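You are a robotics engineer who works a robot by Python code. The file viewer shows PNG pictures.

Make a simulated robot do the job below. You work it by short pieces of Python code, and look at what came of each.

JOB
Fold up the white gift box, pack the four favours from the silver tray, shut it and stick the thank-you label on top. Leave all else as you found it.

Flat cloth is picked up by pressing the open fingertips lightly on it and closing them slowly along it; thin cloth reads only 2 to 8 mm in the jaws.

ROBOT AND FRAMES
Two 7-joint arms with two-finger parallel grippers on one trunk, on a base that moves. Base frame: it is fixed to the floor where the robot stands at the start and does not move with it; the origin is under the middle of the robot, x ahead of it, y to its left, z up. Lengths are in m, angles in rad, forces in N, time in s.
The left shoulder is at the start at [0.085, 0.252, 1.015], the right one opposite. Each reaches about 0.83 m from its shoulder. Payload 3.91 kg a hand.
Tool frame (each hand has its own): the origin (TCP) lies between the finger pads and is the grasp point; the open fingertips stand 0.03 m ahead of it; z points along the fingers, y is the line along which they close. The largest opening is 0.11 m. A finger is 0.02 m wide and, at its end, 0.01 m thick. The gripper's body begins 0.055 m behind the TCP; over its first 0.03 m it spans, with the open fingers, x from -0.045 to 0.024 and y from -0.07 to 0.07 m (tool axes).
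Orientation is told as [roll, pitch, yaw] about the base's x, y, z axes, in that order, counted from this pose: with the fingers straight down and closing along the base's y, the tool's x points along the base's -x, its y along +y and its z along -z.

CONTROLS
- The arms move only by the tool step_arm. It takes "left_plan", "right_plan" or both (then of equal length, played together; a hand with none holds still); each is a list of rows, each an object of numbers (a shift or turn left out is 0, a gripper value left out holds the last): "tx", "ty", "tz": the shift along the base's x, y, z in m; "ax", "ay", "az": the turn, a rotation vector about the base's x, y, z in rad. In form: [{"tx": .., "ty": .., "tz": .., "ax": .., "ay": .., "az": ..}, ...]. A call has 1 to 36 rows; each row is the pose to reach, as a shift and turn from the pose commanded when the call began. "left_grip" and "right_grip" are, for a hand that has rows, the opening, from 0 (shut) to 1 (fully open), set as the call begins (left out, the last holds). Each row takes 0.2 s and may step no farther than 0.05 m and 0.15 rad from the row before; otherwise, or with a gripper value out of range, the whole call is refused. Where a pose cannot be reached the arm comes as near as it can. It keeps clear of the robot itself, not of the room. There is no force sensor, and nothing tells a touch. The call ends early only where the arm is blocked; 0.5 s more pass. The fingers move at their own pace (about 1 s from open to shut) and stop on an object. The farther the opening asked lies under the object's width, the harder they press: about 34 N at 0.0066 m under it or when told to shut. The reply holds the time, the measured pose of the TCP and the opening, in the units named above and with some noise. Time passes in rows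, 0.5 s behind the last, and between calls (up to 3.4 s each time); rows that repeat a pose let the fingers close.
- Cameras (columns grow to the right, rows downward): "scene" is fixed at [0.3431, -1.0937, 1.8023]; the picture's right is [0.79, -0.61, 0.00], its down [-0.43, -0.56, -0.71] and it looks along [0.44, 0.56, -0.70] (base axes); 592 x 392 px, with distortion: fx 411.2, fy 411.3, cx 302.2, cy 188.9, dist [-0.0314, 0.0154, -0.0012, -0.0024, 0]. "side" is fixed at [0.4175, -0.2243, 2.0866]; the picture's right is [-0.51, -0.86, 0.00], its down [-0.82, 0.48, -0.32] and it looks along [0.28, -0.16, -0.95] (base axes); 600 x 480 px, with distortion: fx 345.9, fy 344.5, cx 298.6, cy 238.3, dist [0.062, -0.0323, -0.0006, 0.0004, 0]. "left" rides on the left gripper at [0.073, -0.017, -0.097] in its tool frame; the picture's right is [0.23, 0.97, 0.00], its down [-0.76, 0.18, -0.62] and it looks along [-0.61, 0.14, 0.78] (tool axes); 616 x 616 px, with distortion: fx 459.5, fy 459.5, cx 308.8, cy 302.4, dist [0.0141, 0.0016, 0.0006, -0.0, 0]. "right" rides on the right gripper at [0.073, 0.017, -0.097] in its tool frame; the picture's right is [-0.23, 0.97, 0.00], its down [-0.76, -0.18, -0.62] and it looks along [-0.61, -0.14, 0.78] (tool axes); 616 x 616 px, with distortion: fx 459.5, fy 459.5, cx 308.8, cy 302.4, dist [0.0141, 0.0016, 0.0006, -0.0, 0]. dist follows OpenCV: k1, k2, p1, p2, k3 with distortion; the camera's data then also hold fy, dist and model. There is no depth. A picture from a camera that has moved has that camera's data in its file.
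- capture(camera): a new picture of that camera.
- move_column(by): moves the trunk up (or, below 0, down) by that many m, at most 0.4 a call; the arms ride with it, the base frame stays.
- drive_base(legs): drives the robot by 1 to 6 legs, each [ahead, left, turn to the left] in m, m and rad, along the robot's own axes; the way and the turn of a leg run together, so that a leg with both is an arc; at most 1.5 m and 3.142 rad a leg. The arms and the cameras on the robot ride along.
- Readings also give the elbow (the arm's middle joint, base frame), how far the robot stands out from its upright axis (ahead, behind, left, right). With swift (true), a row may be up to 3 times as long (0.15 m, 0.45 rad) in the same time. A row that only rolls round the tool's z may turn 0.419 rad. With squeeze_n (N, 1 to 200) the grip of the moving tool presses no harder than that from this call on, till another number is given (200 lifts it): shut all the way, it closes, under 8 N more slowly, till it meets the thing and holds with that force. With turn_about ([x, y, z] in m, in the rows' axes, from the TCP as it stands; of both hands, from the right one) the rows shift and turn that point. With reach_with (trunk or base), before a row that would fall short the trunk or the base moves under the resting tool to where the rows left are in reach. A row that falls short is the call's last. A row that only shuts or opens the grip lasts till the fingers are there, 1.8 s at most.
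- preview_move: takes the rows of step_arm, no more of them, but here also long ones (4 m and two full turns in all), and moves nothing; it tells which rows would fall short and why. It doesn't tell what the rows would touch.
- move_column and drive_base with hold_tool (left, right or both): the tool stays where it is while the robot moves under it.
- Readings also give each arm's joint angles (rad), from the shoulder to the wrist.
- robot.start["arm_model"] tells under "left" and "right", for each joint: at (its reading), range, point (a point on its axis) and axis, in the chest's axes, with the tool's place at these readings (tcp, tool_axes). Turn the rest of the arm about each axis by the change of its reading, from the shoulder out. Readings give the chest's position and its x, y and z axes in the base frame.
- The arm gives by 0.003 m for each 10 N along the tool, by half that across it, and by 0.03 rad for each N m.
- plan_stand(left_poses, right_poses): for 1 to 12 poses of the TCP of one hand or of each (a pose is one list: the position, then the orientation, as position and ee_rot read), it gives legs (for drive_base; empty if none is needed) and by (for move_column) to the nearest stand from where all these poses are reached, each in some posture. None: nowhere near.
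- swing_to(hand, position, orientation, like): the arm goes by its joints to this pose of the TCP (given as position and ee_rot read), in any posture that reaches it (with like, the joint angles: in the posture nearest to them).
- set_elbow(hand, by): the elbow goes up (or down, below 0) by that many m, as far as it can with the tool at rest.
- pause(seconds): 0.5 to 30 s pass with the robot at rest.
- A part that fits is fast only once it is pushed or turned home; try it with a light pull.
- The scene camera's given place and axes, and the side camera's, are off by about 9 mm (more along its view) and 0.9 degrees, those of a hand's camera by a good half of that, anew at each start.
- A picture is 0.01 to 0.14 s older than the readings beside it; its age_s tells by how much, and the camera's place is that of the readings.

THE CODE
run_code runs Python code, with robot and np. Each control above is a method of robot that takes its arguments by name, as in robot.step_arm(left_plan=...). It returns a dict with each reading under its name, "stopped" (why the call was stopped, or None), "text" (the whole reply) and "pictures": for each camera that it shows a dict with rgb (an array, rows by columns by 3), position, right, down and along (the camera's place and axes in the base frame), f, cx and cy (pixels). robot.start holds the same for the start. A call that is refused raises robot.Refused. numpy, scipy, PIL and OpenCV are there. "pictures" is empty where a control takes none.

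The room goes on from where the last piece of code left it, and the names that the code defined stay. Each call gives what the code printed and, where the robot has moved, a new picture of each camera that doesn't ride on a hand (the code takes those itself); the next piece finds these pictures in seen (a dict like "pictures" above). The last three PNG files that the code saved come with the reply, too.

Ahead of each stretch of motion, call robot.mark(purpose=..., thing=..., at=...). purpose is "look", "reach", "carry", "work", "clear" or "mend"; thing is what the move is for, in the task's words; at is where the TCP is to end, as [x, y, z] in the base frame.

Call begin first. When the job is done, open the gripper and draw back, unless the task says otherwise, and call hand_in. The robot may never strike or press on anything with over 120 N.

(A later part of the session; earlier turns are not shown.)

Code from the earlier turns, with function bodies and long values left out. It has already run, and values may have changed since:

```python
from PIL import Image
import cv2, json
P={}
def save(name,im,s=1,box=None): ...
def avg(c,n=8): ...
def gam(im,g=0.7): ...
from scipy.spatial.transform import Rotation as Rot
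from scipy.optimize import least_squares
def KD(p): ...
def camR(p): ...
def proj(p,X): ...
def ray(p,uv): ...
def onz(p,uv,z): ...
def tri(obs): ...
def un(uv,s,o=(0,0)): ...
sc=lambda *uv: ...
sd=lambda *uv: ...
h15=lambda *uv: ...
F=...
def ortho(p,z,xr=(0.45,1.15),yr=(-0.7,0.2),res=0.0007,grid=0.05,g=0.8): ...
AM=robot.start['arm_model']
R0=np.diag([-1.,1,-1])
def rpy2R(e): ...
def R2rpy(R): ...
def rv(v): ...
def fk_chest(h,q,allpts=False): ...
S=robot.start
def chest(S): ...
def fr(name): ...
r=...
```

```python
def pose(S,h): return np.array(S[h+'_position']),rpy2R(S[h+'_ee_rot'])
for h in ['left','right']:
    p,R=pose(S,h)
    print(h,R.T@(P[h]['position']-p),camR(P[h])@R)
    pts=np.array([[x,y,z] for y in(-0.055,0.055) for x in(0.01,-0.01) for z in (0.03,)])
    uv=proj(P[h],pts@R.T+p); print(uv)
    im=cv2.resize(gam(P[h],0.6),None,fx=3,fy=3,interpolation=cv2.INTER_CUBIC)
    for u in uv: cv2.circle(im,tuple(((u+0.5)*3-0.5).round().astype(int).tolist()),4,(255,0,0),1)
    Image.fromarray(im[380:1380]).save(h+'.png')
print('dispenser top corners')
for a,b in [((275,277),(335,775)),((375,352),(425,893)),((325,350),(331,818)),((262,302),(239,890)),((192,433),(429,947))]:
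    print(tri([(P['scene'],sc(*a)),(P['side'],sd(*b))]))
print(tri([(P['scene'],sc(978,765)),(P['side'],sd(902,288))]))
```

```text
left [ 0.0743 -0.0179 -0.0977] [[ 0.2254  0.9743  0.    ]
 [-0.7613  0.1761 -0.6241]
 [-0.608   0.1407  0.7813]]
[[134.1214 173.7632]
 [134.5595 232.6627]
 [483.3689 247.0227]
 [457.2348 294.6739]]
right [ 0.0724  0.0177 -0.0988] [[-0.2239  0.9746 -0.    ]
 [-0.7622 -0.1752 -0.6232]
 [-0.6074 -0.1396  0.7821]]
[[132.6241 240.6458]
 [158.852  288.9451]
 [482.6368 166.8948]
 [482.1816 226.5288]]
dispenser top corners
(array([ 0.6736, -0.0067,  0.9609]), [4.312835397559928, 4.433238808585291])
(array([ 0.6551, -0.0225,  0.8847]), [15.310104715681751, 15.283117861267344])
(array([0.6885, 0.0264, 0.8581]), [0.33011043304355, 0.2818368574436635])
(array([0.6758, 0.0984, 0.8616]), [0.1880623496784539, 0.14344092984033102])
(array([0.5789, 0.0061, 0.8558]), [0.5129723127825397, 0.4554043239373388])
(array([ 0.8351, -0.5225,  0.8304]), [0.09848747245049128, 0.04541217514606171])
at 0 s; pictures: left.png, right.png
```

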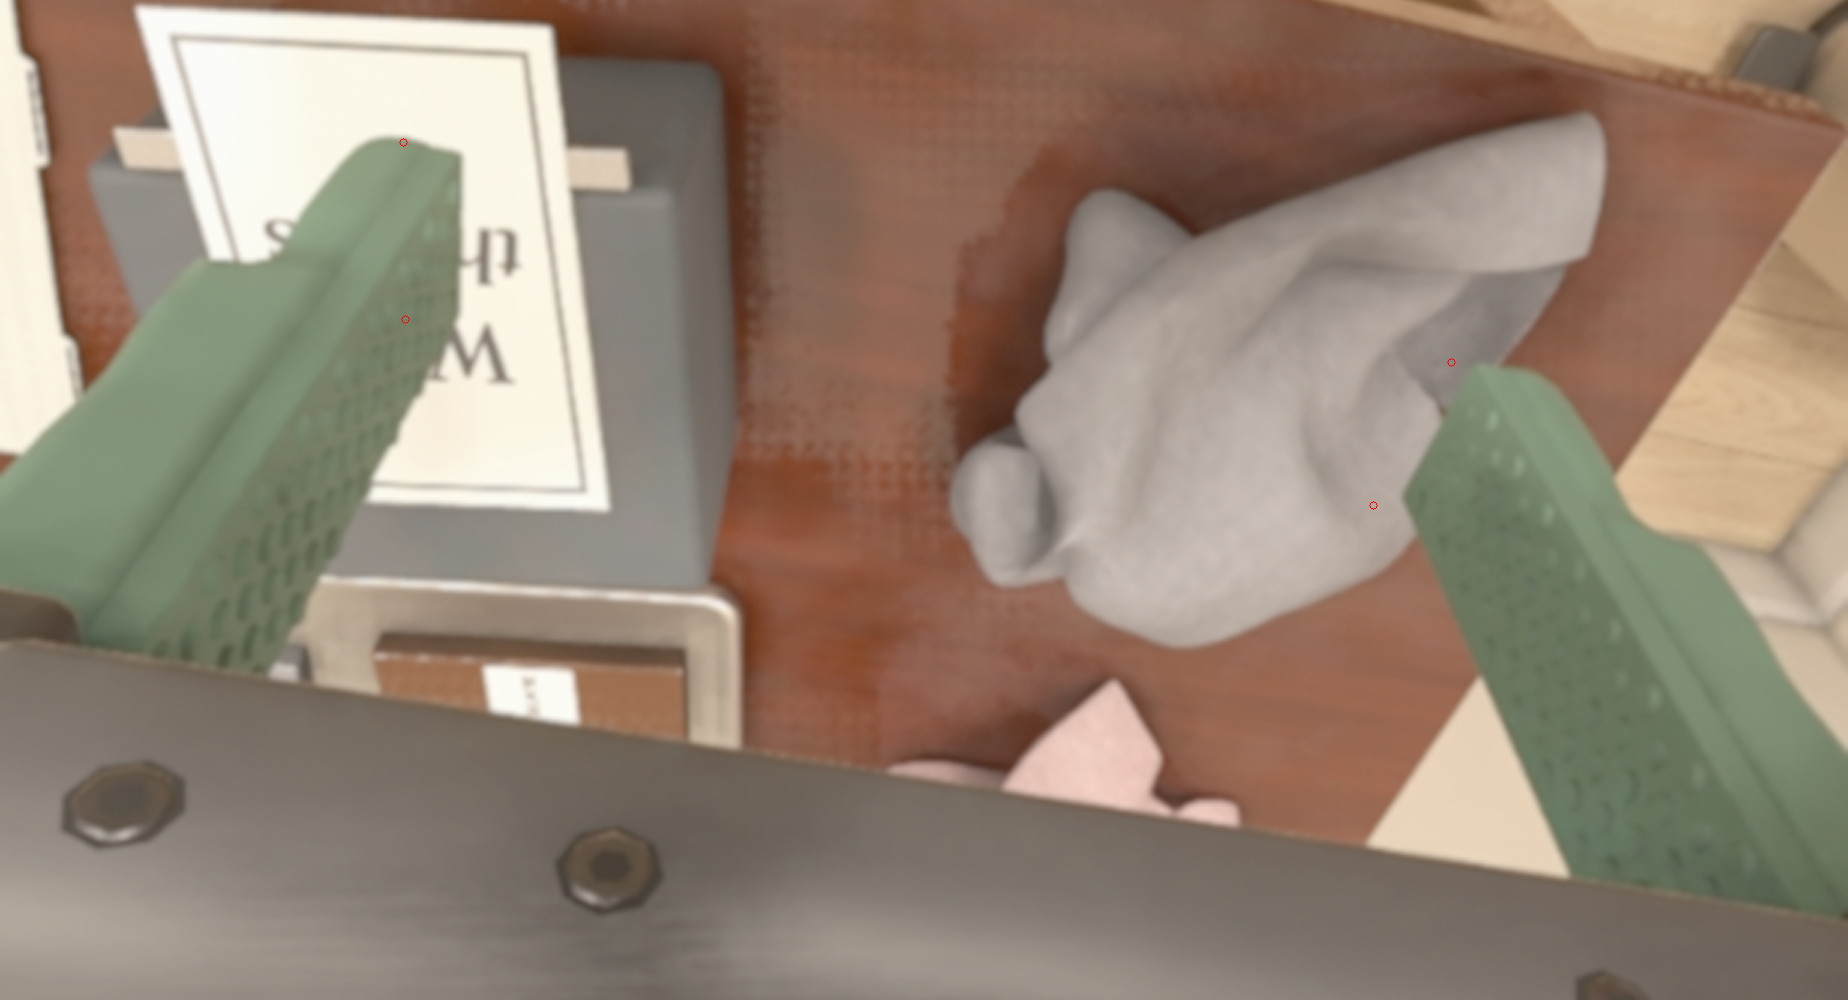

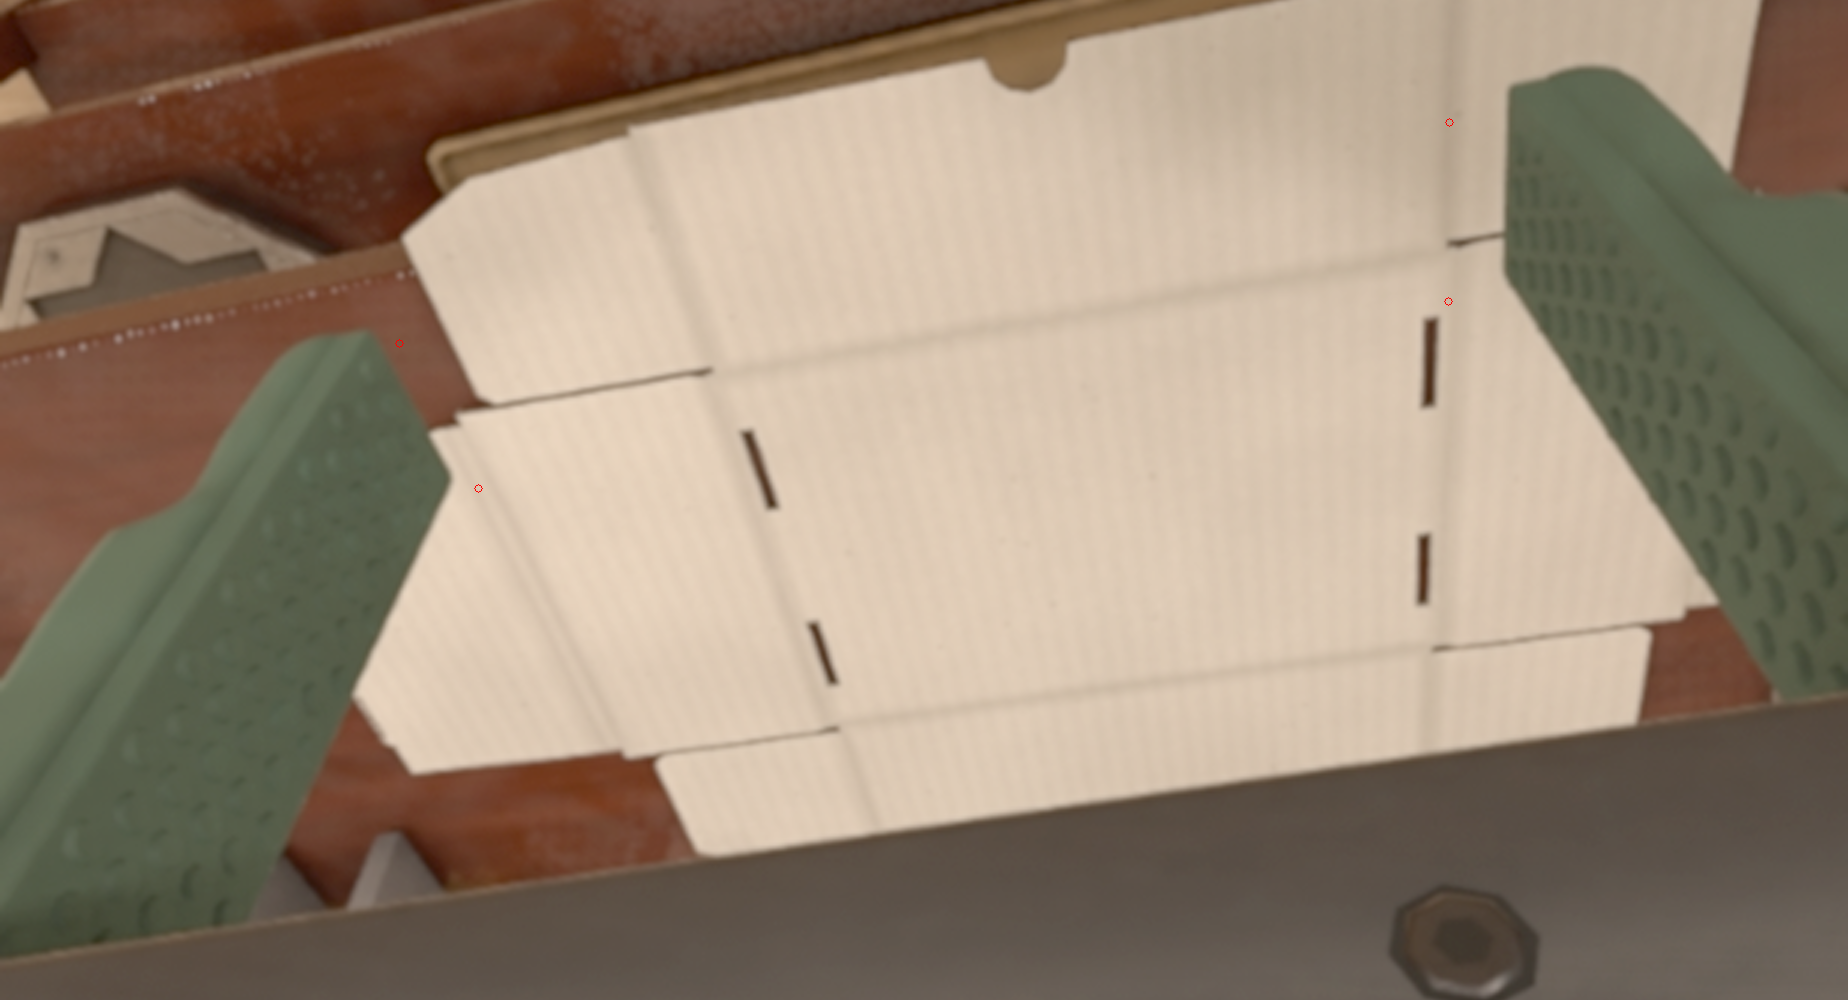

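```python
D=np.radians
def unit(v): v=np.array(v,float); return v/np.linalg.norm(v)
def Rx(a): return rv([D(a),0,0])
def Ry(a): return rv([0,D(a),0])
def Rz(a): return rv([0,0,D(a)])
def frame(z,x=None,y=None):
    z=unit(z)
    if x is not None:
        x=unit(np.array(x)-z*np.dot(x,z)); y=np.cross(z,x)
    else:
        y=unit(np.array(y)-z*np.dot(y,z)); x=np.cross(y,z)
    return np.c_[x,y,z]
def ik(h,p,R,q0,c,C,iters=60):
    m=AM[h]; lo,hi=np.array(m['range']).T; q=np.array(q0,float)
    pc=C.T@(np.array(p)-c); Rc=C.T@R
    for i in range(iters):
        X,T,pts,axs=fk_chest(h,q,True)
        e=np.r_[pc-X,0.2*Rot.from_matrix(Rc@T.T).as_rotvec()]
        if np.linalg.norm(e)<2e-4: break
        J=np.r_[np.cross(axs,X-pts).T,0.2*axs.T]
        w=np.ones(7)
        for k in range(3):
            Jw=J*w; dq=w*(Jw.T@np.linalg.solve(Jw@Jw.T+1e-4*np.eye(6),e))
            bad=((q+dq>hi-0.03)&(dq>0))|((q+dq<lo+0.03)&(dq<0))
            if not (bad&(w>0.1)).any(): break
            w[bad]=0.02
        dq*=min(1,0.3/np.abs(dq).max()); q=np.clip(q+dq,lo+0.02,hi-0.02)
    return q,np.linalg.norm(e)
def row(p,R,p0,R0_):
    t=np.array(p)-p0; a=Rot.from_matrix(R@R0_.T).as_rotvec()
    return dict(tx=float(t[0]),ty=float(t[1]),tz=float(t[2]),ax=float(a[0]),ay=float(a[1]),az=float(a[2]))
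def vprev(h,poses,dx,dy):
    p0,R0_=pose(S,h)
    rows=[row(np.array(p)-[dx,dy,0],R,p0,R0_) for p,R in poses]
    return fr(lambda: robot.preview_move(**{h+'_plan':rows})['text'])
tests={
 'R under':('right',[([0.52,-0.40,0.90],Rz(90)@R0),([0.50,-0.37,0.79],Ry(-42)@Rz(90)@R0),([0.60,-0.37,0.85],Rz(90)@R0),([0.59,-0.30,0.83],Rz(90)@R0)]),
 'R sidepoke':('right',[([0.6,-0.62,0.9],Rx(30)@R0),([0.63,-0.60,0.80],Rx(45)@R0),([0.66,-0.36,0.88],R0)]),
 'L hold':('left',[([0.66,-0.2,0.90],Rx(-20)@R0),([0.67,-0.26,0.80],Rx(-20)@R0)]),
 'L poke':('left',[([0.70,-0.1,0.92],Rx(-30)@Rz(90)@R0),([0.79,-0.19,0.79],Rx(-60)@Rz(90)@R0),([0.72,-0.19,0.85],Rx(-60)@Rz(90)@R0)]),
 'L tray':('left',[([0.8,0.0,0.9],Rz(90)@R0),([0.84,-0.03,0.81],Rz(90)@R0),([0.9,0.09,0.81],Rz(90)@R0)]),
}
for dx in (0.12,0.18):
    for k,(h,ps) in tests.items():
        print(dx,k,vprev(h,ps,dx,-0.30))
```

```text
0.12 R under right hand would fall short: row 2, 3, 4 (row 2: joint 2 at its end (1 is at the shoulder); short by 0.108 m and 0.733 rad; another posture of the arm reaches the last pose; with reach_with the robot looks for a place from which the rows are in reach)
0.12 R sidepoke right hand would fall short: row 3 (row 3: joint 2 at its end (1 is at the shoulder); short by 0.056 m and 0.175 rad; another posture of the arm reaches the last pose; with reach_with the robot looks for a place from which the rows are in reach)
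0.12 L hold every row is in reach
0.12 L poke every row is in reach
0.12 L tray left hand would fall short: row 3 (row 3: the arm is stretched; short by 0.119 m and 0.0 rad; no clear posture reaches the last pose from here; it does with the base 0.1 m ahead and 0.0 to the left and the trunk moved by -0.15; with reach_with the robot looks for a place from which the rows are in reach)
0.18 R under right hand would fall short: row 2, 3, 4 (row 2: joint 2 at its end (1 is at the shoulder); short by 0.115 m and 0.785 rad; another posture of the arm reaches the last pose; with reach_with the robot looks for a place from which the rows are in reach)
0.18 R sidepoke right hand would fall short: row 3 (row 3: joint 2 at its end (1 is at the shoulder); short by 0.038 m and 0.122 rad; another posture of the arm reaches the last pose; with reach_with the robot looks for a place from which the rows are in reach)
0.18 L hold every row is in reach
0.18 L poke every row is in reach
0.18 L tray left hand would fall short: row 3 (row 3: the arm is stretched; short by 0.005 m and 0.0 rad; the last pose is in reach with the trunk moved by -0.05 m; with reach_with the robot looks for a place from which the rows are in reach)
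at 0 s; pictures: scene, side
```

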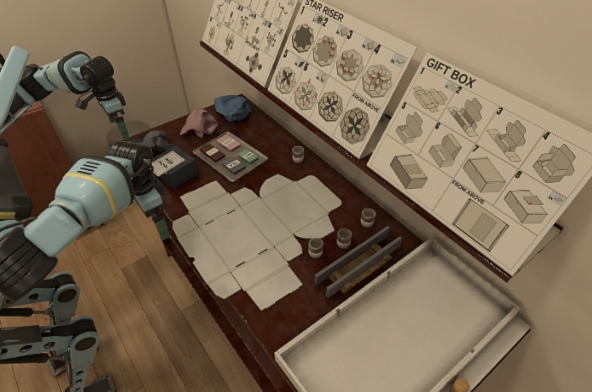

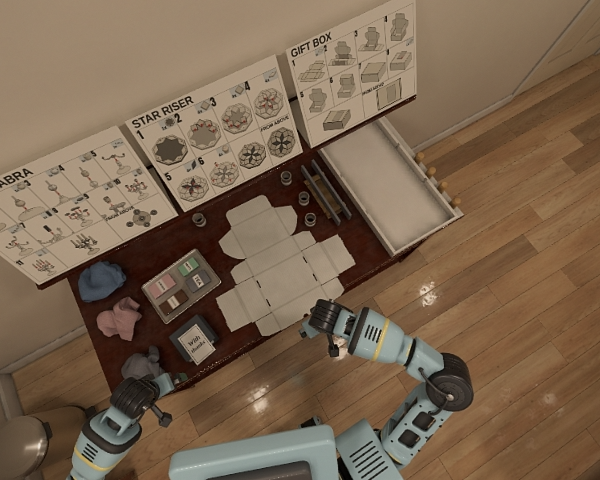

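```python
for dx in (0.06,0.10,0.13,0.16):
  for y in (-0.37,):
    for tilt in (35,45):
        print(dx,y,tilt,vprev('right',[([0.505,y,0.785],Ry(-tilt)@Rz(90)@R0)],dx,-0.30)[30:])
def postures(h,p,R,c,C,n=40,seed=0):
    rs=np.random.RandomState(seed); lo,hi=np.array(AM[h]['range']).T; out=[]
    for i in range(n):
        q,e=ik(h,p,R,lo+(hi-lo)*rs.uniform(0.15,0.85,7),c,C)
        if e<1e-3:
            el=C@fk_chest(h,q,True)[2][3]+c
            out.append((np.minimum(q-lo,hi-q).min(),q,el))
    return sorted(out,key=lambda a:-a[0])
c0,C0=chest(S)
for p,R in [([0.505,-0.37,0.785],Ry(-40)@Rz(90)@R0),([0.66,-0.40,0.85],R0),([0.59,-0.30,0.83],Rz(90)@R0)]:
    for m,q,el in postures('right',p,R,c0+[0.12,-0.3,0],C0)[:7]: print(round(m,2),q.round(2),el.round(2))
    print()
```

```text
0.06 -0.37 35 ow 1 (row 1: joint 2 at its end (1 is at the shoulder); short by 0.063 m and 0.297 rad; another posture of the arm reaches the last pose; with reach_with the robot looks for a place from which the rows are in reach)
0.06 -0.37 45 ow 1 (row 1: joint 2 at its end (1 is at the shoulder); short by 0.075 m and 0.367 rad; another posture of the arm reaches the last pose; with reach_with the robot looks for a place from which the rows are in reach)
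0.1 -0.37 35 ow 1 (row 1: joint 2 at its end (1 is at the shoulder); short by 0.071 m and 0.332 rad; another posture of the arm reaches the last pose; with reach_with the robot looks for a place from which the rows are in reach)
0.1 -0.37 45 ow 1 (row 1: joint 2, 4 at its end (1 is at the shoulder); short by 0.085 m and 0.419 rad; another posture of the arm reaches the last pose; with reach_with the robot looks for a place from which the rows are in reach)
0.13 -0.37 35 ow 1 (row 1: joint 2, 4 at its end (1 is at the shoulder); short by 0.079 m and 0.367 rad; another posture of the arm reaches the last pose; with reach_with the robot looks for a place from which the rows are in reach)
0.13 -0.37 45 ow 1 (row 1: joint 2, 4 at its end (1 is at the shoulder); short by 0.12 m and 0.576 rad; another posture of the arm reaches the last pose; with reach_with the robot looks for a place from which the rows are in reach)
0.16 -0.37 35 ow 1 (row 1: joint 2, 4 at its end (1 is at the shoulder); short by 0.131 m and 0.593 rad; the last pose is in reach with the trunk moved by 0.05 m; with reach_with the robot looks for a place from which the rows are in reach)
0.16 -0.37 45 ow 1 (row 1: joint 4 at its end (1 is at the shoulder); short by 0.163 m and 0.768 rad; the last pose is in reach with the trunk moved by 0.05 m; with reach_with the robot looks for a place from which the rows are in reach)
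0.04 [ 0.52 -0.24 -0.72  2.47 -0.66 -1.85 -1.35] [ 0.2  -0.45  0.7 ]
0.04 [ 0.46 -0.31 -0.69  2.47 -0.71 -1.79 -1.43] [ 0.18 -0.43  0.71]
0.04 [ 0.45 -0.32 -0.69  2.47 -0.71 -1.78 -1.44] [ 0.18 -0.43  0.71]
0.04 [ 0.55 -0.21 -0.73  2.47 -0.64 -1.88 -1.31] [ 0.21 -0.46  0.69]
0.04 [ 0.63 -0.12 -0.77  2.47 -0.57 -1.95 -1.2 ] [ 0.23 -0.49  0.69]
0.04 [ 1.86  0.39 -1.68  2.47  0.56 -1.96  0.34] [ 0.51 -0.65  0.91]
0.04 [ 1.87  0.39 -1.68  2.47  0.56 -1.96  0.35] [ 0.51 -0.65  0.91]

0.53 [ 2.35  0.45 -1.73  1.64  1.72 -1.48  1.17] [ 0.51 -0.67  1.06]
0.49 [ 2.31  0.46 -1.68  1.64 -1.46  1.51 -1.97] [ 0.51 -0.67  1.05]
0.35 [ 2.17  0.46 -1.48  1.64  1.56 -1.66  1.18] [ 0.52 -0.67  1.01]
0.33 [ 2.15  0.45 -1.46  1.64 -1.59  1.67 -1.96] [ 0.52 -0.67  1.01]
0.28 [ 2.1   0.45 -1.39  1.64  1.51 -1.72  1.18] [ 0.52 -0.67  1.  ]
0.24 [ 2.05  0.44 -1.33  1.64  1.47 -1.77  1.18] [ 0.52 -0.67  0.98]
0.22 [ 2.04  0.44 -1.31  1.64  1.45 -1.78  1.18] [ 0.52 -0.67  0.98]

0.59 [ 2.34  0.23 -1.74  1.73  1.7  -1.42 -0.09] [ 0.53 -0.6   1.06]
0.56 [ 2.31  0.24 -1.71  1.73  1.68 -1.45 -0.09] [ 0.53 -0.6   1.05]
0.5 [ 2.25  0.24 -1.64  1.73  1.63 -1.51 -0.08] [ 0.53 -0.6   1.04]
0.37 [ 2.13  0.24 -1.5   1.73  1.53 -1.63 -0.08] [ 0.53 -0.6   1.  ]
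0.33 [ 2.09  0.24 -1.46  1.73  1.5  -1.67 -0.08] [ 0.53 -0.6   0.99]
0.31 [ 2.07  0.24 -1.44  1.73  1.48 -1.7  -0.09] [ 0.53 -0.6   0.98]
0.31 [ 2.07  0.24 -1.44  1.73  1.48 -1.7  -0.09] [ 0.53 -0.6   0.98]
at 0 s; pictures: scene, side
```

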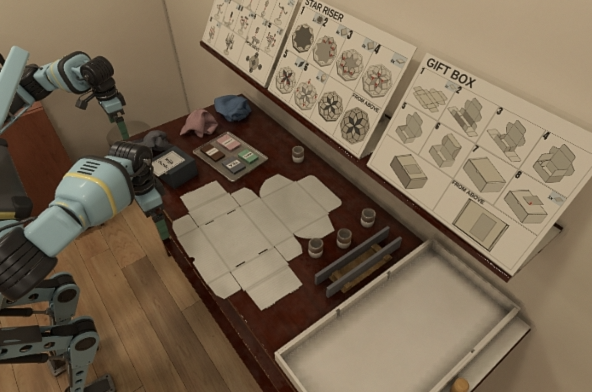

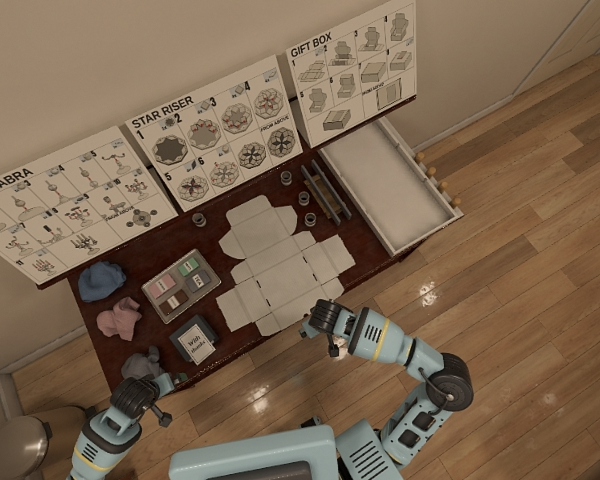

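```python
pT=np.array([0.385,-0.055,0.92]); RT=Ry(-15)@Rz(88)@R0
ps=postures('right',pT,RT,c0,C0,60)
for m,q,el in ps[:10]: print(round(m,2),q.round(2),el.round(2))
qT,e=ik('right',pT,RT,[2.3,0.3,-1.75,2.1,1.5,-1.5,0.0],c0,C0); print(qT,e)
q0=np.array(S['right_joint angles'])
for s in np.linspace(0,1,9):
    X,T,pts,_=fk_chest('right',q0+(qT-q0)*s,True); print(round(s,2),C0@X+c0,(C0@T)[:,2],C0@pts[3]+c0)
print('white tray',tri([(P['scene'],(277,353)),(P['side'],(394,255))]),tri([(P['scene'],(431,241)),(P['side'],(317,148))]))
```

```text
0.26 [ 2.34  0.4  -1.41  2.25  1.58 -1.72  0.3 ] [ 0.4  -0.36  1.07]
0.26 [ 2.52  0.42 -1.58  2.25  1.64 -1.55  0.3 ] [ 0.38 -0.36  1.12]
0.26 [ 2.33  0.4  -1.4   2.25  1.57 -1.74  0.3 ] [ 0.4  -0.36  1.07]
0.25 [ 2.31  0.4  -1.38  2.25  1.56 -1.76  0.3 ] [ 0.4  -0.35  1.06]
0.22 [ 2.28  0.39 -1.35  2.25  1.55 -1.78  0.3 ] [ 0.4  -0.35  1.05]
0.2 [ 2.26  0.39 -1.33  2.25  1.54 -1.81  0.3 ] [ 0.4  -0.35  1.05]
0.18 [ 2.24  0.38 -1.32  2.25  1.53 -1.82  0.3 ] [ 0.4  -0.35  1.04]
0.17 [ 2.23  0.38 -1.31  2.25  1.53 -1.84  0.3 ] [ 0.4  -0.35  1.04]
0.16 [ 2.41  0.41 -1.47  2.25 -1.54  1.65 -2.84] [ 0.39 -0.36  1.09]
0.16 [ 2.22  0.38 -1.3   2.25  1.52 -1.85  0.3 ] [ 0.4  -0.35  1.04]
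[ 2.4953  0.4162 -1.5517  2.2492  1.6343 -1.5718  0.2978] 2.0884696111166254e-06
0.0 [ 0.4586 -0.3282  1.0188] [ 0.0005  0.0003 -0.9999] [ 0.1964 -0.4907  1.2219]
0.12 [ 0.4299 -0.4073  1.0097] [ 0.0734  0.0993 -0.9923] [ 0.1305 -0.5417  1.1768]
0.25 [ 0.411  -0.4339  0.9715] [ 0.1158  0.2434 -0.9629] [ 0.0992 -0.574   1.1052]
0.38 [ 0.4147 -0.4066  0.9294] [ 0.1189  0.3913 -0.9125] [ 0.1111 -0.5852  1.0292]
0.5 [ 0.4314 -0.337   0.9062] [ 0.0773  0.4939 -0.866 ] [ 0.162  -0.5745  0.972 ]
0.62 [ 0.4411 -0.2452  0.9072] [ 0.0156  0.5109 -0.8594] [ 0.2363 -0.5431  0.9512]
0.75 [ 0.4309 -0.1551  0.9195] [-0.0088  0.4238 -0.9056] [ 0.3118 -0.4939  0.9734]
0.88 [ 0.4058 -0.0873  0.9258] [ 0.0654  0.2418 -0.968 ] [ 0.3666 -0.4311  1.0331]
1.0 [ 0.385 -0.055  0.92 ] [ 0.2588  0.     -0.9658] [ 0.3856 -0.3594  1.1146]
white tray (array([ 0.5498, -0.7201,  0.818 ]), [2.4106403593115617, 1.4908779488912565]) (array([ 1.112 , -0.7229,  0.8109]), [4.296735791969454, 3.1003441513810714])
at 0 s; pictures: none, as the robot has not moved
```

```python
NOM={'left':dict(t=np.array([0.073,-0.017,-0.097])),'right':dict(t=np.array([0.073,0.017,-0.097]))}
for h in NOM:
    p0_,R_=pose(robot.start,h); pp=robot.start['pictures'][h]
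    NOM[h]['t']=R_.T@(np.array(pp['position'])-p0_); NOM[h]['R']=camR(pp)@R_
    print(h,NOM[h])
def avg(c,n=6):
    ps=[robot.capture(camera=c)['pictures'][c] for i in range(n)]
    p=dict(ps[-1]); p['rgb']=np.clip(np.mean([q['rgb'].astype(np.float32) for q in ps],0)+0.5,0,255).astype(np.uint8)
    p['position']=np.mean([q['position'] for q in ps],0)
    U,_,Vt=np.linalg.svd(np.mean([camR(q) for q in ps],0)); M=U@Vt
    p['right'],p['down'],p['along']=M; p['cam']=c; p['sd']=np.std([q['position'] for q in ps],0)
    return p
V={}
def snap(tag,cams=('scene','side','left','right'),n=6):
    for c in cams: V[tag+'_'+c]=avg(c,n)
snap('s0',n=12); print(V['s0_right']['sd'],V['s0_right']['position'])
def show(r):
    global S
    S=r
    print('t',r.get('t'),'stopped:',r['stopped'])
    for h in ('left','right'):
        print(h,np.array(r[h+'_position']),np.array(r[h+'_ee_rot']),r[h+'_gripper_width'],np.array(r[h+'_joint angles']).round(2),np.array(r[h+'_elbow']).round(3))
robot.mark(purpose='reach',thing='front wall of the gift box',at=[0.505,-0.355,0.92])
r=robot.swing_to(hand='right',position=pT.tolist(),orientation=R2rpy(RT).tolist(),like=qT.tolist()); show(r); print(r['text'])
snap('s1',n=12)
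save('a.png',V['s1_right'],1.5)
```

```text
left {'t': array([ 0.0743, -0.0179, -0.0977]), 'R': array([[ 0.2254,  0.9743,  0.    ],
       [-0.7613,  0.1761, -0.6241],
       [-0.608 ,  0.1407,  0.7813]])}
right {'t': array([ 0.0724,  0.0177, -0.0988]), 'R': array([[-0.2239,  0.9746, -0.    ],
       [-0.7622, -0.1752, -0.6232],
       [-0.6074, -0.1396,  0.7821]])}
[0. 0. 0.] [ 0.3857 -0.3108  1.1172]
t 5.4 stopped: None
left [0.537  0.1587 0.9924] [0.    0.    0.003] 0.1099 [ 2.41  0.56 -1.39  1.59 -1.36  1.86 -2.06] [0.374 0.401 1.088]
right [ 0.384  -0.0558  0.9201] [-0.263 -0.008  1.537] 0.1099 [ 2.46  0.42 -1.52  2.25  1.62 -1.61  0.3 ] [ 0.387 -0.36   1.101]
t: 5.4
left_position: [0.537, 0.1587, 0.9924]
left_ee_rot: [0.0, 0.0, 0.003]
left_gripper_width: 0.1099
left_joint angles: [2.41, 0.557, -1.391, 1.593, -1.36, 1.862, -2.056]
left_elbow: [0.3742, 0.4006, 1.0882]
right_position: [0.384, -0.0558, 0.9201]
right_ee_rot: [-0.263, -0.008, 1.537]
right_gripper_width: 0.1099
right_joint angles: [2.459, 0.415, -1.515, 2.251, 1.621, -1.611, 0.302]
right_elbow: [0.3872, -0.3596, 1.1013]
trunk travel left (down, up): [-0.275, 0.239]
robot x, y, heading: [-0.0017, -0.0, -0.0]
stands out: [0.586, 0.319, 0.475, 0.42]
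chest position: [0.0684, -0.0001, 1.0272]
chest axes: [[0.82, -0.0001, -0.5724], [0.0, 1.0, -0.0002], [0.5724, 0.0001, 0.82]]
at 5 s; pictures: scene, side, a.png
```

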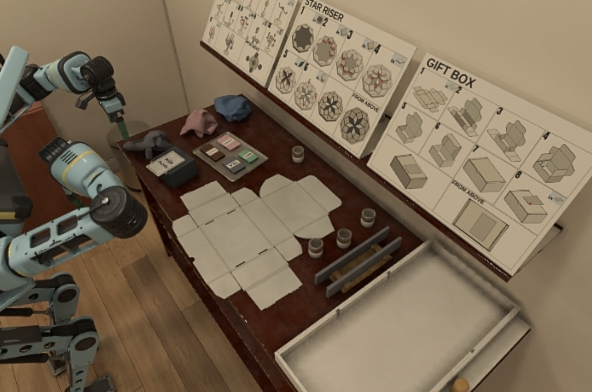

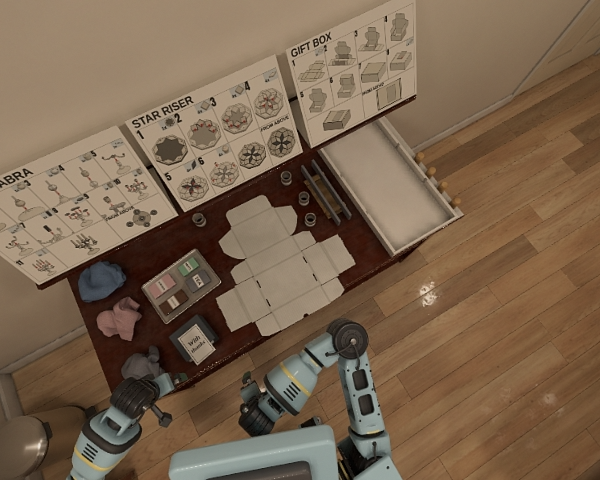

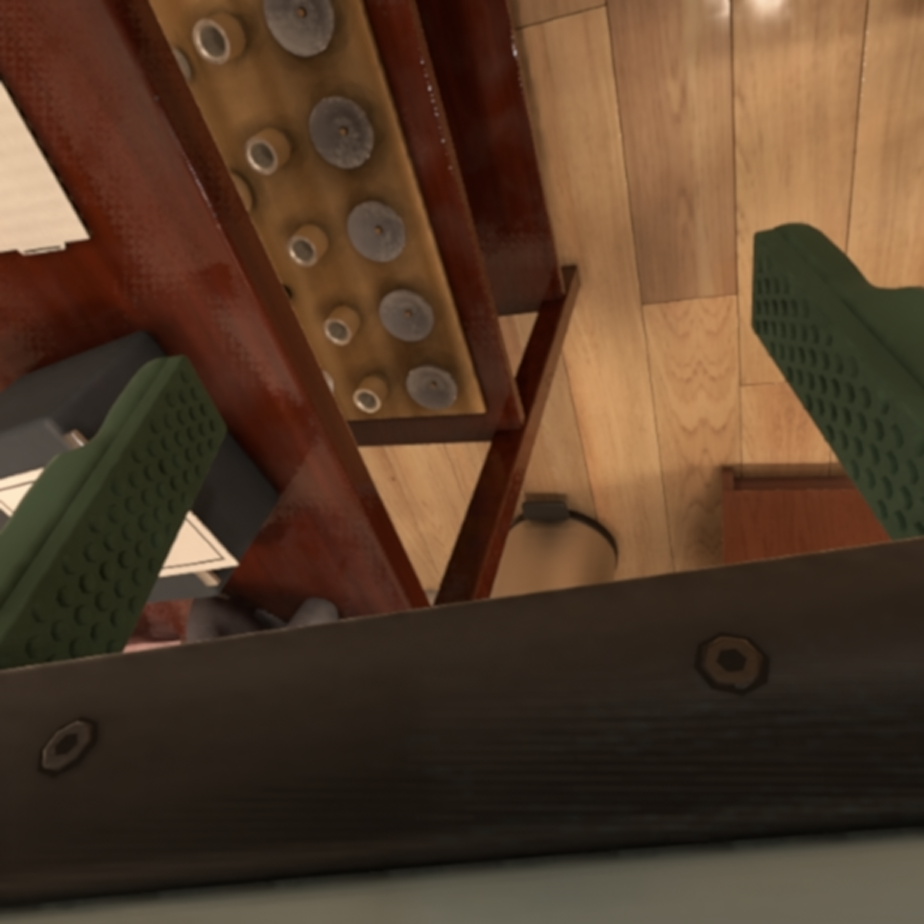

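```python
robot.mark(purpose='reach',thing='white gift box',at=[0.505,-0.355,0.92])
r=robot.drive_base(legs=[[0.12,-0.30,0.0]]); show(r); print(r['text'])
snap('s2',n=10)
save('a.png',V['s2_right'],1.5); save('b.png',V['s2_left'],1.5)
```

```text
t 8.9 stopped: None
left [ 0.6576 -0.1459  0.9933] [0.    0.    0.001] 0.1099 [ 2.41  0.56 -1.39  1.59 -1.36  1.86 -2.06] [0.499 0.101 1.088]
right [ 0.5072 -0.3584  0.9195] [-0.263 -0.01   1.535] 0.1099 [ 2.46  0.42 -1.51  2.25  1.62 -1.61  0.3 ] [ 0.508 -0.664  1.103]
t: 8.9
left_position: [0.6576, -0.1459, 0.9933]
left_ee_rot: [0.0, 0.0, 0.001]
left_gripper_width: 0.1099
left_joint angles: [2.41, 0.557, -1.391, 1.593, -1.36, 1.862, -2.056]
left_elbow: [0.4991, 0.1012, 1.0879]
right_position: [0.5072, -0.3584, 0.9195]
right_ee_rot: [-0.263, -0.01, 1.535]
right_gripper_width: 0.1099
right_joint angles: [2.457, 0.417, -1.513, 2.25, 1.621, -1.611, 0.302]
right_elbow: [0.508, -0.6638, 1.1034]
trunk travel left (down, up): [-0.275, 0.239]
robot x, y, heading: [0.1229, -0.304, 0.003]
stands out: [0.586, 0.319, 0.475, 0.421]
chest position: [0.1903, -0.3034, 1.0256]
chest axes: [[0.8199, -0.0003, -0.5726], [0.0006, 1.0, 0.0002], [0.5726, -0.0005, 0.8199]]
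at 9 s; pictures: scene, side, a.png, b.png
```

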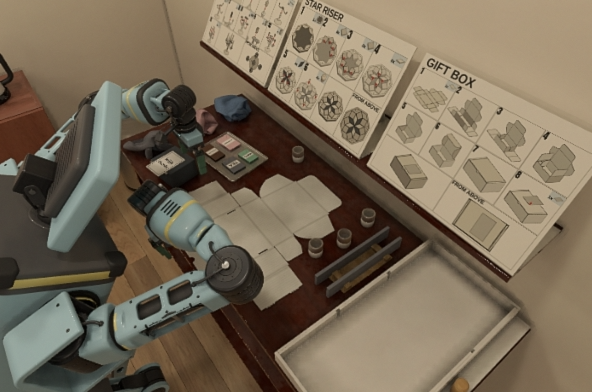

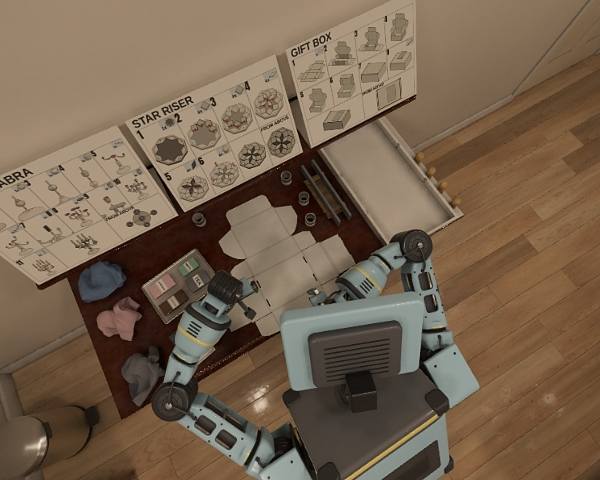

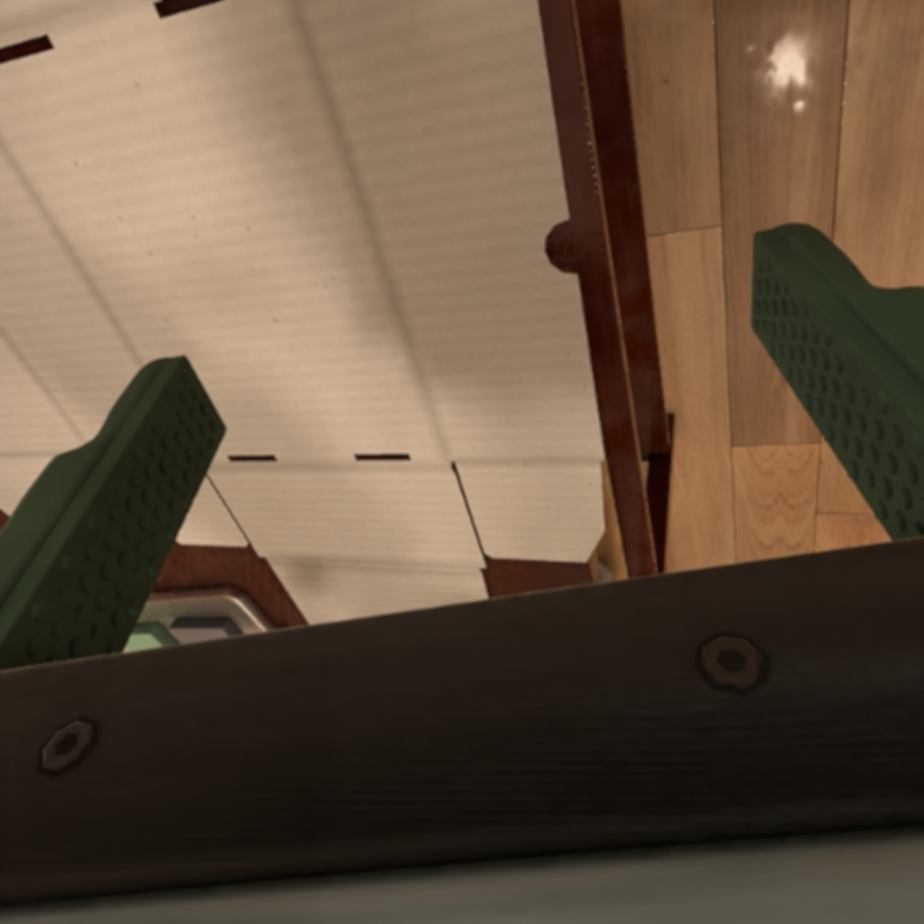

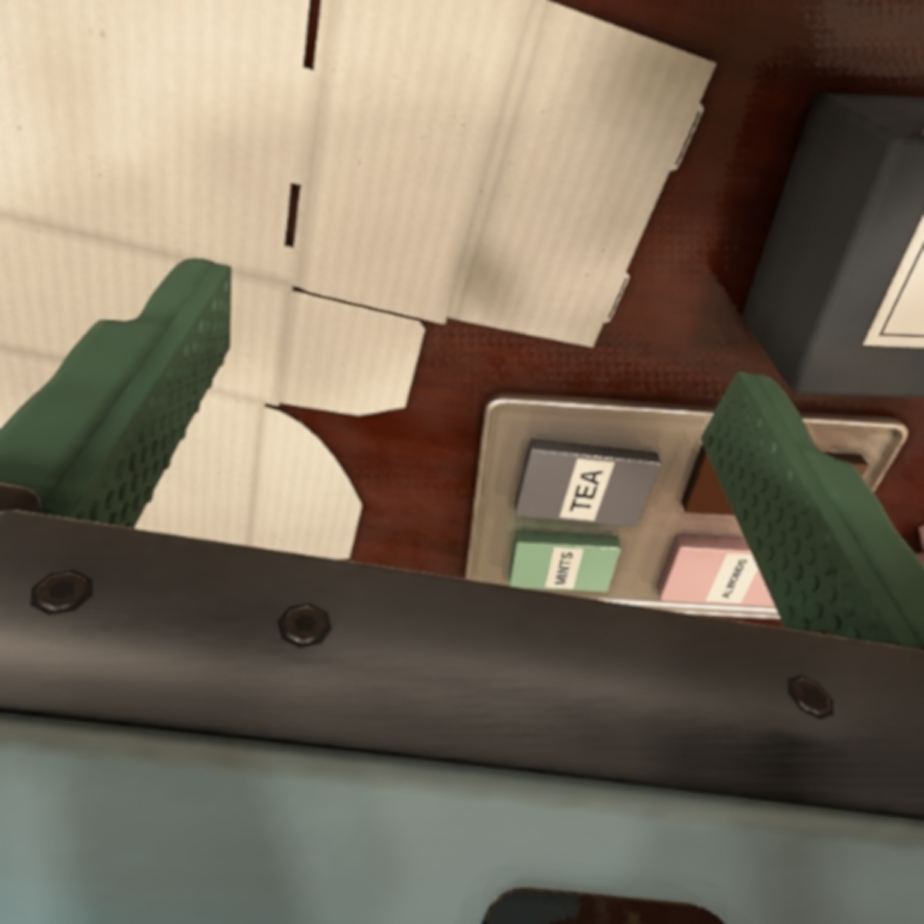

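```python
def slotc(p,uv,r=14):
    im=p['rgb'].astype(float).mean(2); x,y=np.round(uv).astype(int)
    sub=im[max(y-r,0):y+r+1,max(x-r,0):x+r+1]; bg=np.percentile(sub,60); w=np.clip(bg*0.85-sub,0,None)
    n,lab=cv2.connectedComponents((w>0.15*w.max()).astype(np.uint8))
    yy,xx=np.mgrid[max(y-r,0):y+r+1,max(x-r,0):x+r+1]
    d=np.where(lab>0,(yy-uv[1])**2+(xx-uv[0])**2,1e9); l=lab.ravel()[d.argmin()]
    m=cv2.dilate((lab==l).astype(np.uint8),np.ones((3,3)))>0; w=w*m
    return np.array([(w*xx).sum()/w.sum(),(w*yy).sum()/w.sum()])
def corner(p,uv,w=4):
    g=cv2.cvtColor(p['rgb'],cv2.COLOR_RGB2GRAY); c=np.array(uv,np.float32).reshape(1,1,2).copy()
    cv2.cornerSubPix(g,c,(w,w),(-1,-1),(3,40,0.01)); c=c.ravel().astype(float)
    return c if np.linalg.norm(c-uv)<2 else np.array(uv)
OBS=[]
def add(v,name,uv,kind=None,s=None):
    p=V[v]
    if kind=='s': uv=slotc(p,uv,8 if p['cam'] in('scene','side') else 26)
    if kind=='c': uv=corner(p,uv)
    OBS.append((v,name,np.array(uv,float),s or (0.35 if p['cam'] in('scene','side') else 0.8)))
for k in ('sFL','sBL','sFR','sBR'):
    add('s1_scene',k,F[k][0],'s'); add('s1_side',k,F[k][1],'s'); add('s0_right',k,F[k][2],'s')
for k in ('FL','FR','BL','BR'):
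    add('s1_scene',k,F[k][0],s=0.7); add('s1_side',k,F[k][1],s=0.7); add('s0_right',k,F[k][2],s=1.2)
add('s2_left','sBL',h15(293,215),'s'); add('s2_left','BL',h15(293,289),s=1.2)
add('s2_left','iLF',h15(716,63),'c'); add('s2_left','iLB',h15(593,346),'c'); add('s2_left','dustL',h15(362,503),s=1.5)
add('s2_right','sFL',h15(382,457),'s'); add('s2_right','sBL',h15(252,458),'s'); add('s2_right','FL',h15(453,463),s=1.2)
add('s2_right','nR',h15(569,219),'c'); add('s2_right','nL',h15(578,273),'c'); add('s2_right','fwL',h15(602,461),s=1.2)
add('s0_right','nR',h15(492,219),'c'); add('s0_right','nL',h15(534,210),'c'); add('s0_right','fwL',h15(728,174),s=1.2); add('s0_right','fwR',h15(314,254),'c')
add('s0_right','iRB',h15(206,576),'c')
add('s1_right','iLF',h15(88,238),'c'); add('s0_left','iLF',h15(5,184),s=1.2)
add('s1_scene','iLF',sc(299,535)); add('s1_side','iLF',sd(507,861)); add('s1_scene','iLB',sc(481,451)); add('s1_side','iLB',sd(428,691))
add('s1_scene','iRB',sc(914,970)); add('s1_side','iRB',sd(1039,370)); add('s1_scene','iRF',sc(708,1105)); add('s1_side','iRF',sd(1130,520))
add('s1_scene','dLf',sc(790,418)); add('s1_side','dLf',sd(440,409)); add('s1_scene','dRf',sc(1074,701)); add('s1_side','dRf',sd(806,226))
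add('s0_left','labFR',h15(68,193),'c'); add('s0_left','labFL',h15(275,202),'c'); add('s0_left','labBL',h15(304,445),'c')
add('s1_scene','labFR',sc(192,433),s=0.6); add('s1_side','labFR',sd(430,947)); add('s1_side','labFL',sd(337,1028)); add('s1_scene','labBL',sc(262,302)); add('s1_side','labBL',sd(238,890))
add('s1_scene','labBR',sc(327,350)); add('s1_side','labBR',sd(331,817)); add('s2_left','labBR',h15(864,345),'c')
add('s2_left','teaFR',h15(530,447),s=1.5)
OBS.pop()
OBS=[o for o in OBS if o[1] not in('dustL',)]
h3=lambda *uv: un(uv,3)+[0,380/3]
FT={'left':[(h3(461,154),(1,-1)),(h3(459,315),(-1,-1)),(h3(1475,366),(1,1)),(h3(1404,497),(-1,1))],
    'right':[(h3(366,331),(1,-1)),(h3(451,478),(-1,-1)),(h3(1510,88),(1,1)),(h3(1506,272),(-1,1))]}
CAMS=['scene','side','left','right']
CAL={c:np.zeros(6) for c in CAMS}
def cal(p,x=None):
    x=CAL[p['cam']] if x is None else x
    q=dict(p); M=camR(p); q['position']=np.array(p['position'])+M.T@x[:3]
    M2=rv(x[3:]).T@M; q['right'],q['down'],q['along']=M2
    return q
TN={'left':np.array([0.073,-0.017,-0.097]),'right':np.array([0.073,0.017,-0.097])}
PLANE=['sFL','sBL','sFR','sBR','FL','FR','BL','BR','iLF','iLB','iRB','iRF','nR','nL','fwL','fwR','dLf','dRf']
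def BA(verbose=True):
    names=sorted({o[1] for o in OBS}); vs=sorted({o[0] for o in OBS if V[o[0]]['cam'] in('left','right')})
    X0=[]
    for n in names:
        ob=[(cal(V[o[0]]),o[2]) for o in OBS if o[1]==n]
        X0.append(tri(ob)[0] if len(ob)>1 and n not in PLANE else onz(ob[0][0],ob[0][1],0.77)[0])
    x0=np.r_[np.concatenate([CAL[c] for c in CAMS]),0.77,0.0095,0.03,0.055,np.zeros(6*len(vs)),np.ravel(X0)]
    o0=28+6*len(vs)
    def res(x,det=False):
        out=[]; X=x[o0:].reshape(-1,3); cc={}; dd=[]
        for v in {o[0] for o in OBS}:
            i=CAMS.index(V[v]['cam']); d=x[6*i:6*i+6].copy()
            if v in vs: d+=x[28+6*vs.index(v):34+6*vs.index(v)]
            cc[v]=cal(V[v],d)
        for v,n,uv,s in OBS:
            e=proj(cc[v],X[names.index(n)])[0]-uv; out+=list(e/s); dd.append((v,n,e))
        for i,c in enumerate(CAMS):
            k=1 if i<2 else 0.55
            out+=list(x[6*i:6*i+3]/(k*np.array([.005,.005,.009])))+list(x[6*i+3:6*i+6]/(k*0.009))
        for h in FT:
            i=CAMS.index(h); p=dict(V['s0_'+h]); p['position']=TN[h]; p['right'],p['down'],p['along']=NOM[h]['R']; q=cal(p,x[6*i:6*i+6])
            for uv,(a,b) in FT[h]:
                e=proj(q,[a*x[25],b*x[27],x[26]])[0]-uv; out+=list(e/1.0); dd.append((h,'tip',e))
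        out+=[(x[25]-0.0095)/0.001,(x[26]-0.03)/0.002,(x[27]-0.055)/0.0005]
        for j in range(len(vs)): out+=list(x[28+6*j:31+6*j]/0.0008)+list(x[31+6*j:34+6*j]/0.002)
        for n in PLANE:
            if n in names: out.append((X[names.index(n),2]-x[24])/0.0003)
        return dd if det else np.array(out)
    sol=least_squares(res,x0,loss='soft_l1',f_scale=2,x_scale=0.001); x=sol.x
    for i,c in enumerate(CAMS): CAL[c]=x[6*i:6*i+6]
    cov=np.linalg.inv(sol.jac.T@sol.jac)
    PT={n:x[o0+3*i:o0+3*i+3] for i,n in enumerate(names)}
    if verbose:
        print('cost',sol.cost,'z',x[24],np.sqrt(cov[24,24]),'tip',x[25:28])
        for c in CAMS: print(c,CAL[c])
        for j,v in enumerate(vs): print(v,x[28+6*j:34+6*j])
        for v,n,e in res(x,True):
            if np.linalg.norm(e)>1.0: print('  ',v,n,e)
        for n in names: print(n,PT[n])
    return PT,x[24]
PT,ZB=BA()
```

```text
cost 17.41770202199998 z 0.7611823678057779 0.002084843573103453 tip [0.0094 0.0295 0.0552]
scene [ 0.0011  0.0044 -0.0049 -0.0085  0.0009  0.0006]
side [ 0.      0.0013  0.003  -0.0025  0.0005  0.0002]
left [-0.0048 -0.     -0.006  -0.0014 -0.0012  0.0012]
right [ 0.0006  0.002   0.0097 -0.0001 -0.005  -0.0018]
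s0_left [-0.      0.0001 -0.0002 -0.0002 -0.0002  0.0001]
s0_right [ 0.0003 -0.0002  0.0004  0.0005 -0.0001 -0.0004]
s1_right [-0.0003 -0.0001 -0.0002  0.0002 -0.0007 -0.0001]
s2_left [ 0.0003  0.0003  0.0002 -0.0005  0.0007  0.0005]
s2_right [ 0.0003 -0.0001 -0.0005 -0.0002  0.0005 -0.0005]
BL [ 0.7557 -0.2181  0.7612]
BR [ 0.748  -0.4305  0.7612]
FL [ 0.5985 -0.2129  0.7612]
FR [ 0.5917 -0.4262  0.7612]
dLf [ 0.9518 -0.164   0.7612]
dRf [ 0.9414 -0.497   0.7612]
fwL [ 0.5237 -0.2113  0.7612]
fwR [ 0.5155 -0.4224  0.7612]
iLB [ 0.7532 -0.0554  0.7612]
iLF [ 0.6113 -0.0511  0.7611]
iRB [ 0.7355 -0.5932  0.7612]
iRF [ 0.5936 -0.5893  0.7612]
labBL [0.676  0.1065 0.8344]
labBR [0.6893 0.0322 0.8332]
labFL [0.5623 0.0862 0.835 ]
labFR [0.577  0.0106 0.8328]
nL [ 0.5196 -0.3062  0.7612]
nR [ 0.5187 -0.328   0.7612]
sBL [ 0.717  -0.2216  0.7612]
sBR [ 0.7099 -0.4251  0.7612]
sFL [ 0.636  -0.2187  0.7612]
sFR [ 0.6294 -0.4225  0.7612]
at 9 s; pictures: none, as the robot has not moved
```

```python
sl=np.array([PT[k] for k in('sFL','sBL','sFR','sBR')])
Bc=sl.mean(0); ev=unit((PT['sFL']+PT['sBL']-PT['sFR']-PT['sBR'])*[1,1,0]); Byaw=np.degrees(np.arctan2(-ev[0],ev[1])); print(Bc,Byaw)
def orthoB(p,c,yaw,z,ur,vr,res=0.0004,grid=0.02,g=0.8):
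    us=np.arange(ur[1],ur[0],-res); vs=np.arange(vr[1],vr[0],-res)
    U,W_=np.meshgrid(us,vs,indexing='ij')
    W=np.c_[U.ravel(),W_.ravel(),np.zeros(U.size)]@Rz(yaw).T+[c[0],c[1],z]
    C=(W-np.array(p['position']))@camR(p).T
    K,Dd=KD(p); a=C[:,0]/C[:,2]; b=C[:,1]/C[:,2]; r2=a*a+b*b
    k=1+Dd[0]*r2+Dd[1]*r2*r2
    u=K[0,0]*(a*k+2*Dd[2]*a*b+Dd[3]*(r2+2*a*a))+K[0,2]; v=K[1,1]*(b*k+Dd[2]*(r2+2*b*b)+2*Dd[3]*a*b)+K[1,2]
    u[C[:,2]<=0]=-10
    im=cv2.remap(gam(p,g),u.reshape(U.shape).astype(np.float32),v.reshape(U.shape).astype(np.float32),cv2.INTER_CUBIC)
    if grid:
        ov=im.copy()
        for x in np.arange(np.ceil(ur[0]/grid)*grid,ur[1],grid):
            r=int(round((ur[1]-x)/res)); cv2.line(ov,(0,r),(im.shape[1],r),(0,120,255),1)
            for I in(im,ov): cv2.putText(I,'%d'%round(x*1000),(2,r-2),0,0.42,(255,255,0),1)
        for y in np.arange(np.ceil(vr[0]/grid)*grid,vr[1],grid):
            cc=int(round((vr[1]-y)/res)); cv2.line(ov,(cc,0),(cc,im.shape[0]),(0,120,255),1)
            for I in(im,ov): cv2.putText(I,'%d'%round(y*1000),(cc+2,12),0,0.42,(255,255,0),1)
        im=cv2.addWeighted(im,0.75,ov,0.25,0)
    return im
save('a.png',orthoB(cal(V['s2_left']),Bc,Byaw,ZB,(-0.1,0.3),(0,0.3),0.0003))
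save('b.png',orthoB(cal(V['s1_side']),Bc,Byaw,ZB,(-0.18,0.42),(-0.3,0.3),0.0005))
save('c.png',orthoB(cal(V['s0_right']),Bc,Byaw,ZB,(-0.18,0.14),(-0.3,0.2),0.0003))
```

```text
[ 0.6731 -0.3219  0.7612] -1.9260242319076502
at 9 s; pictures: a.png, b.png, c.png
```

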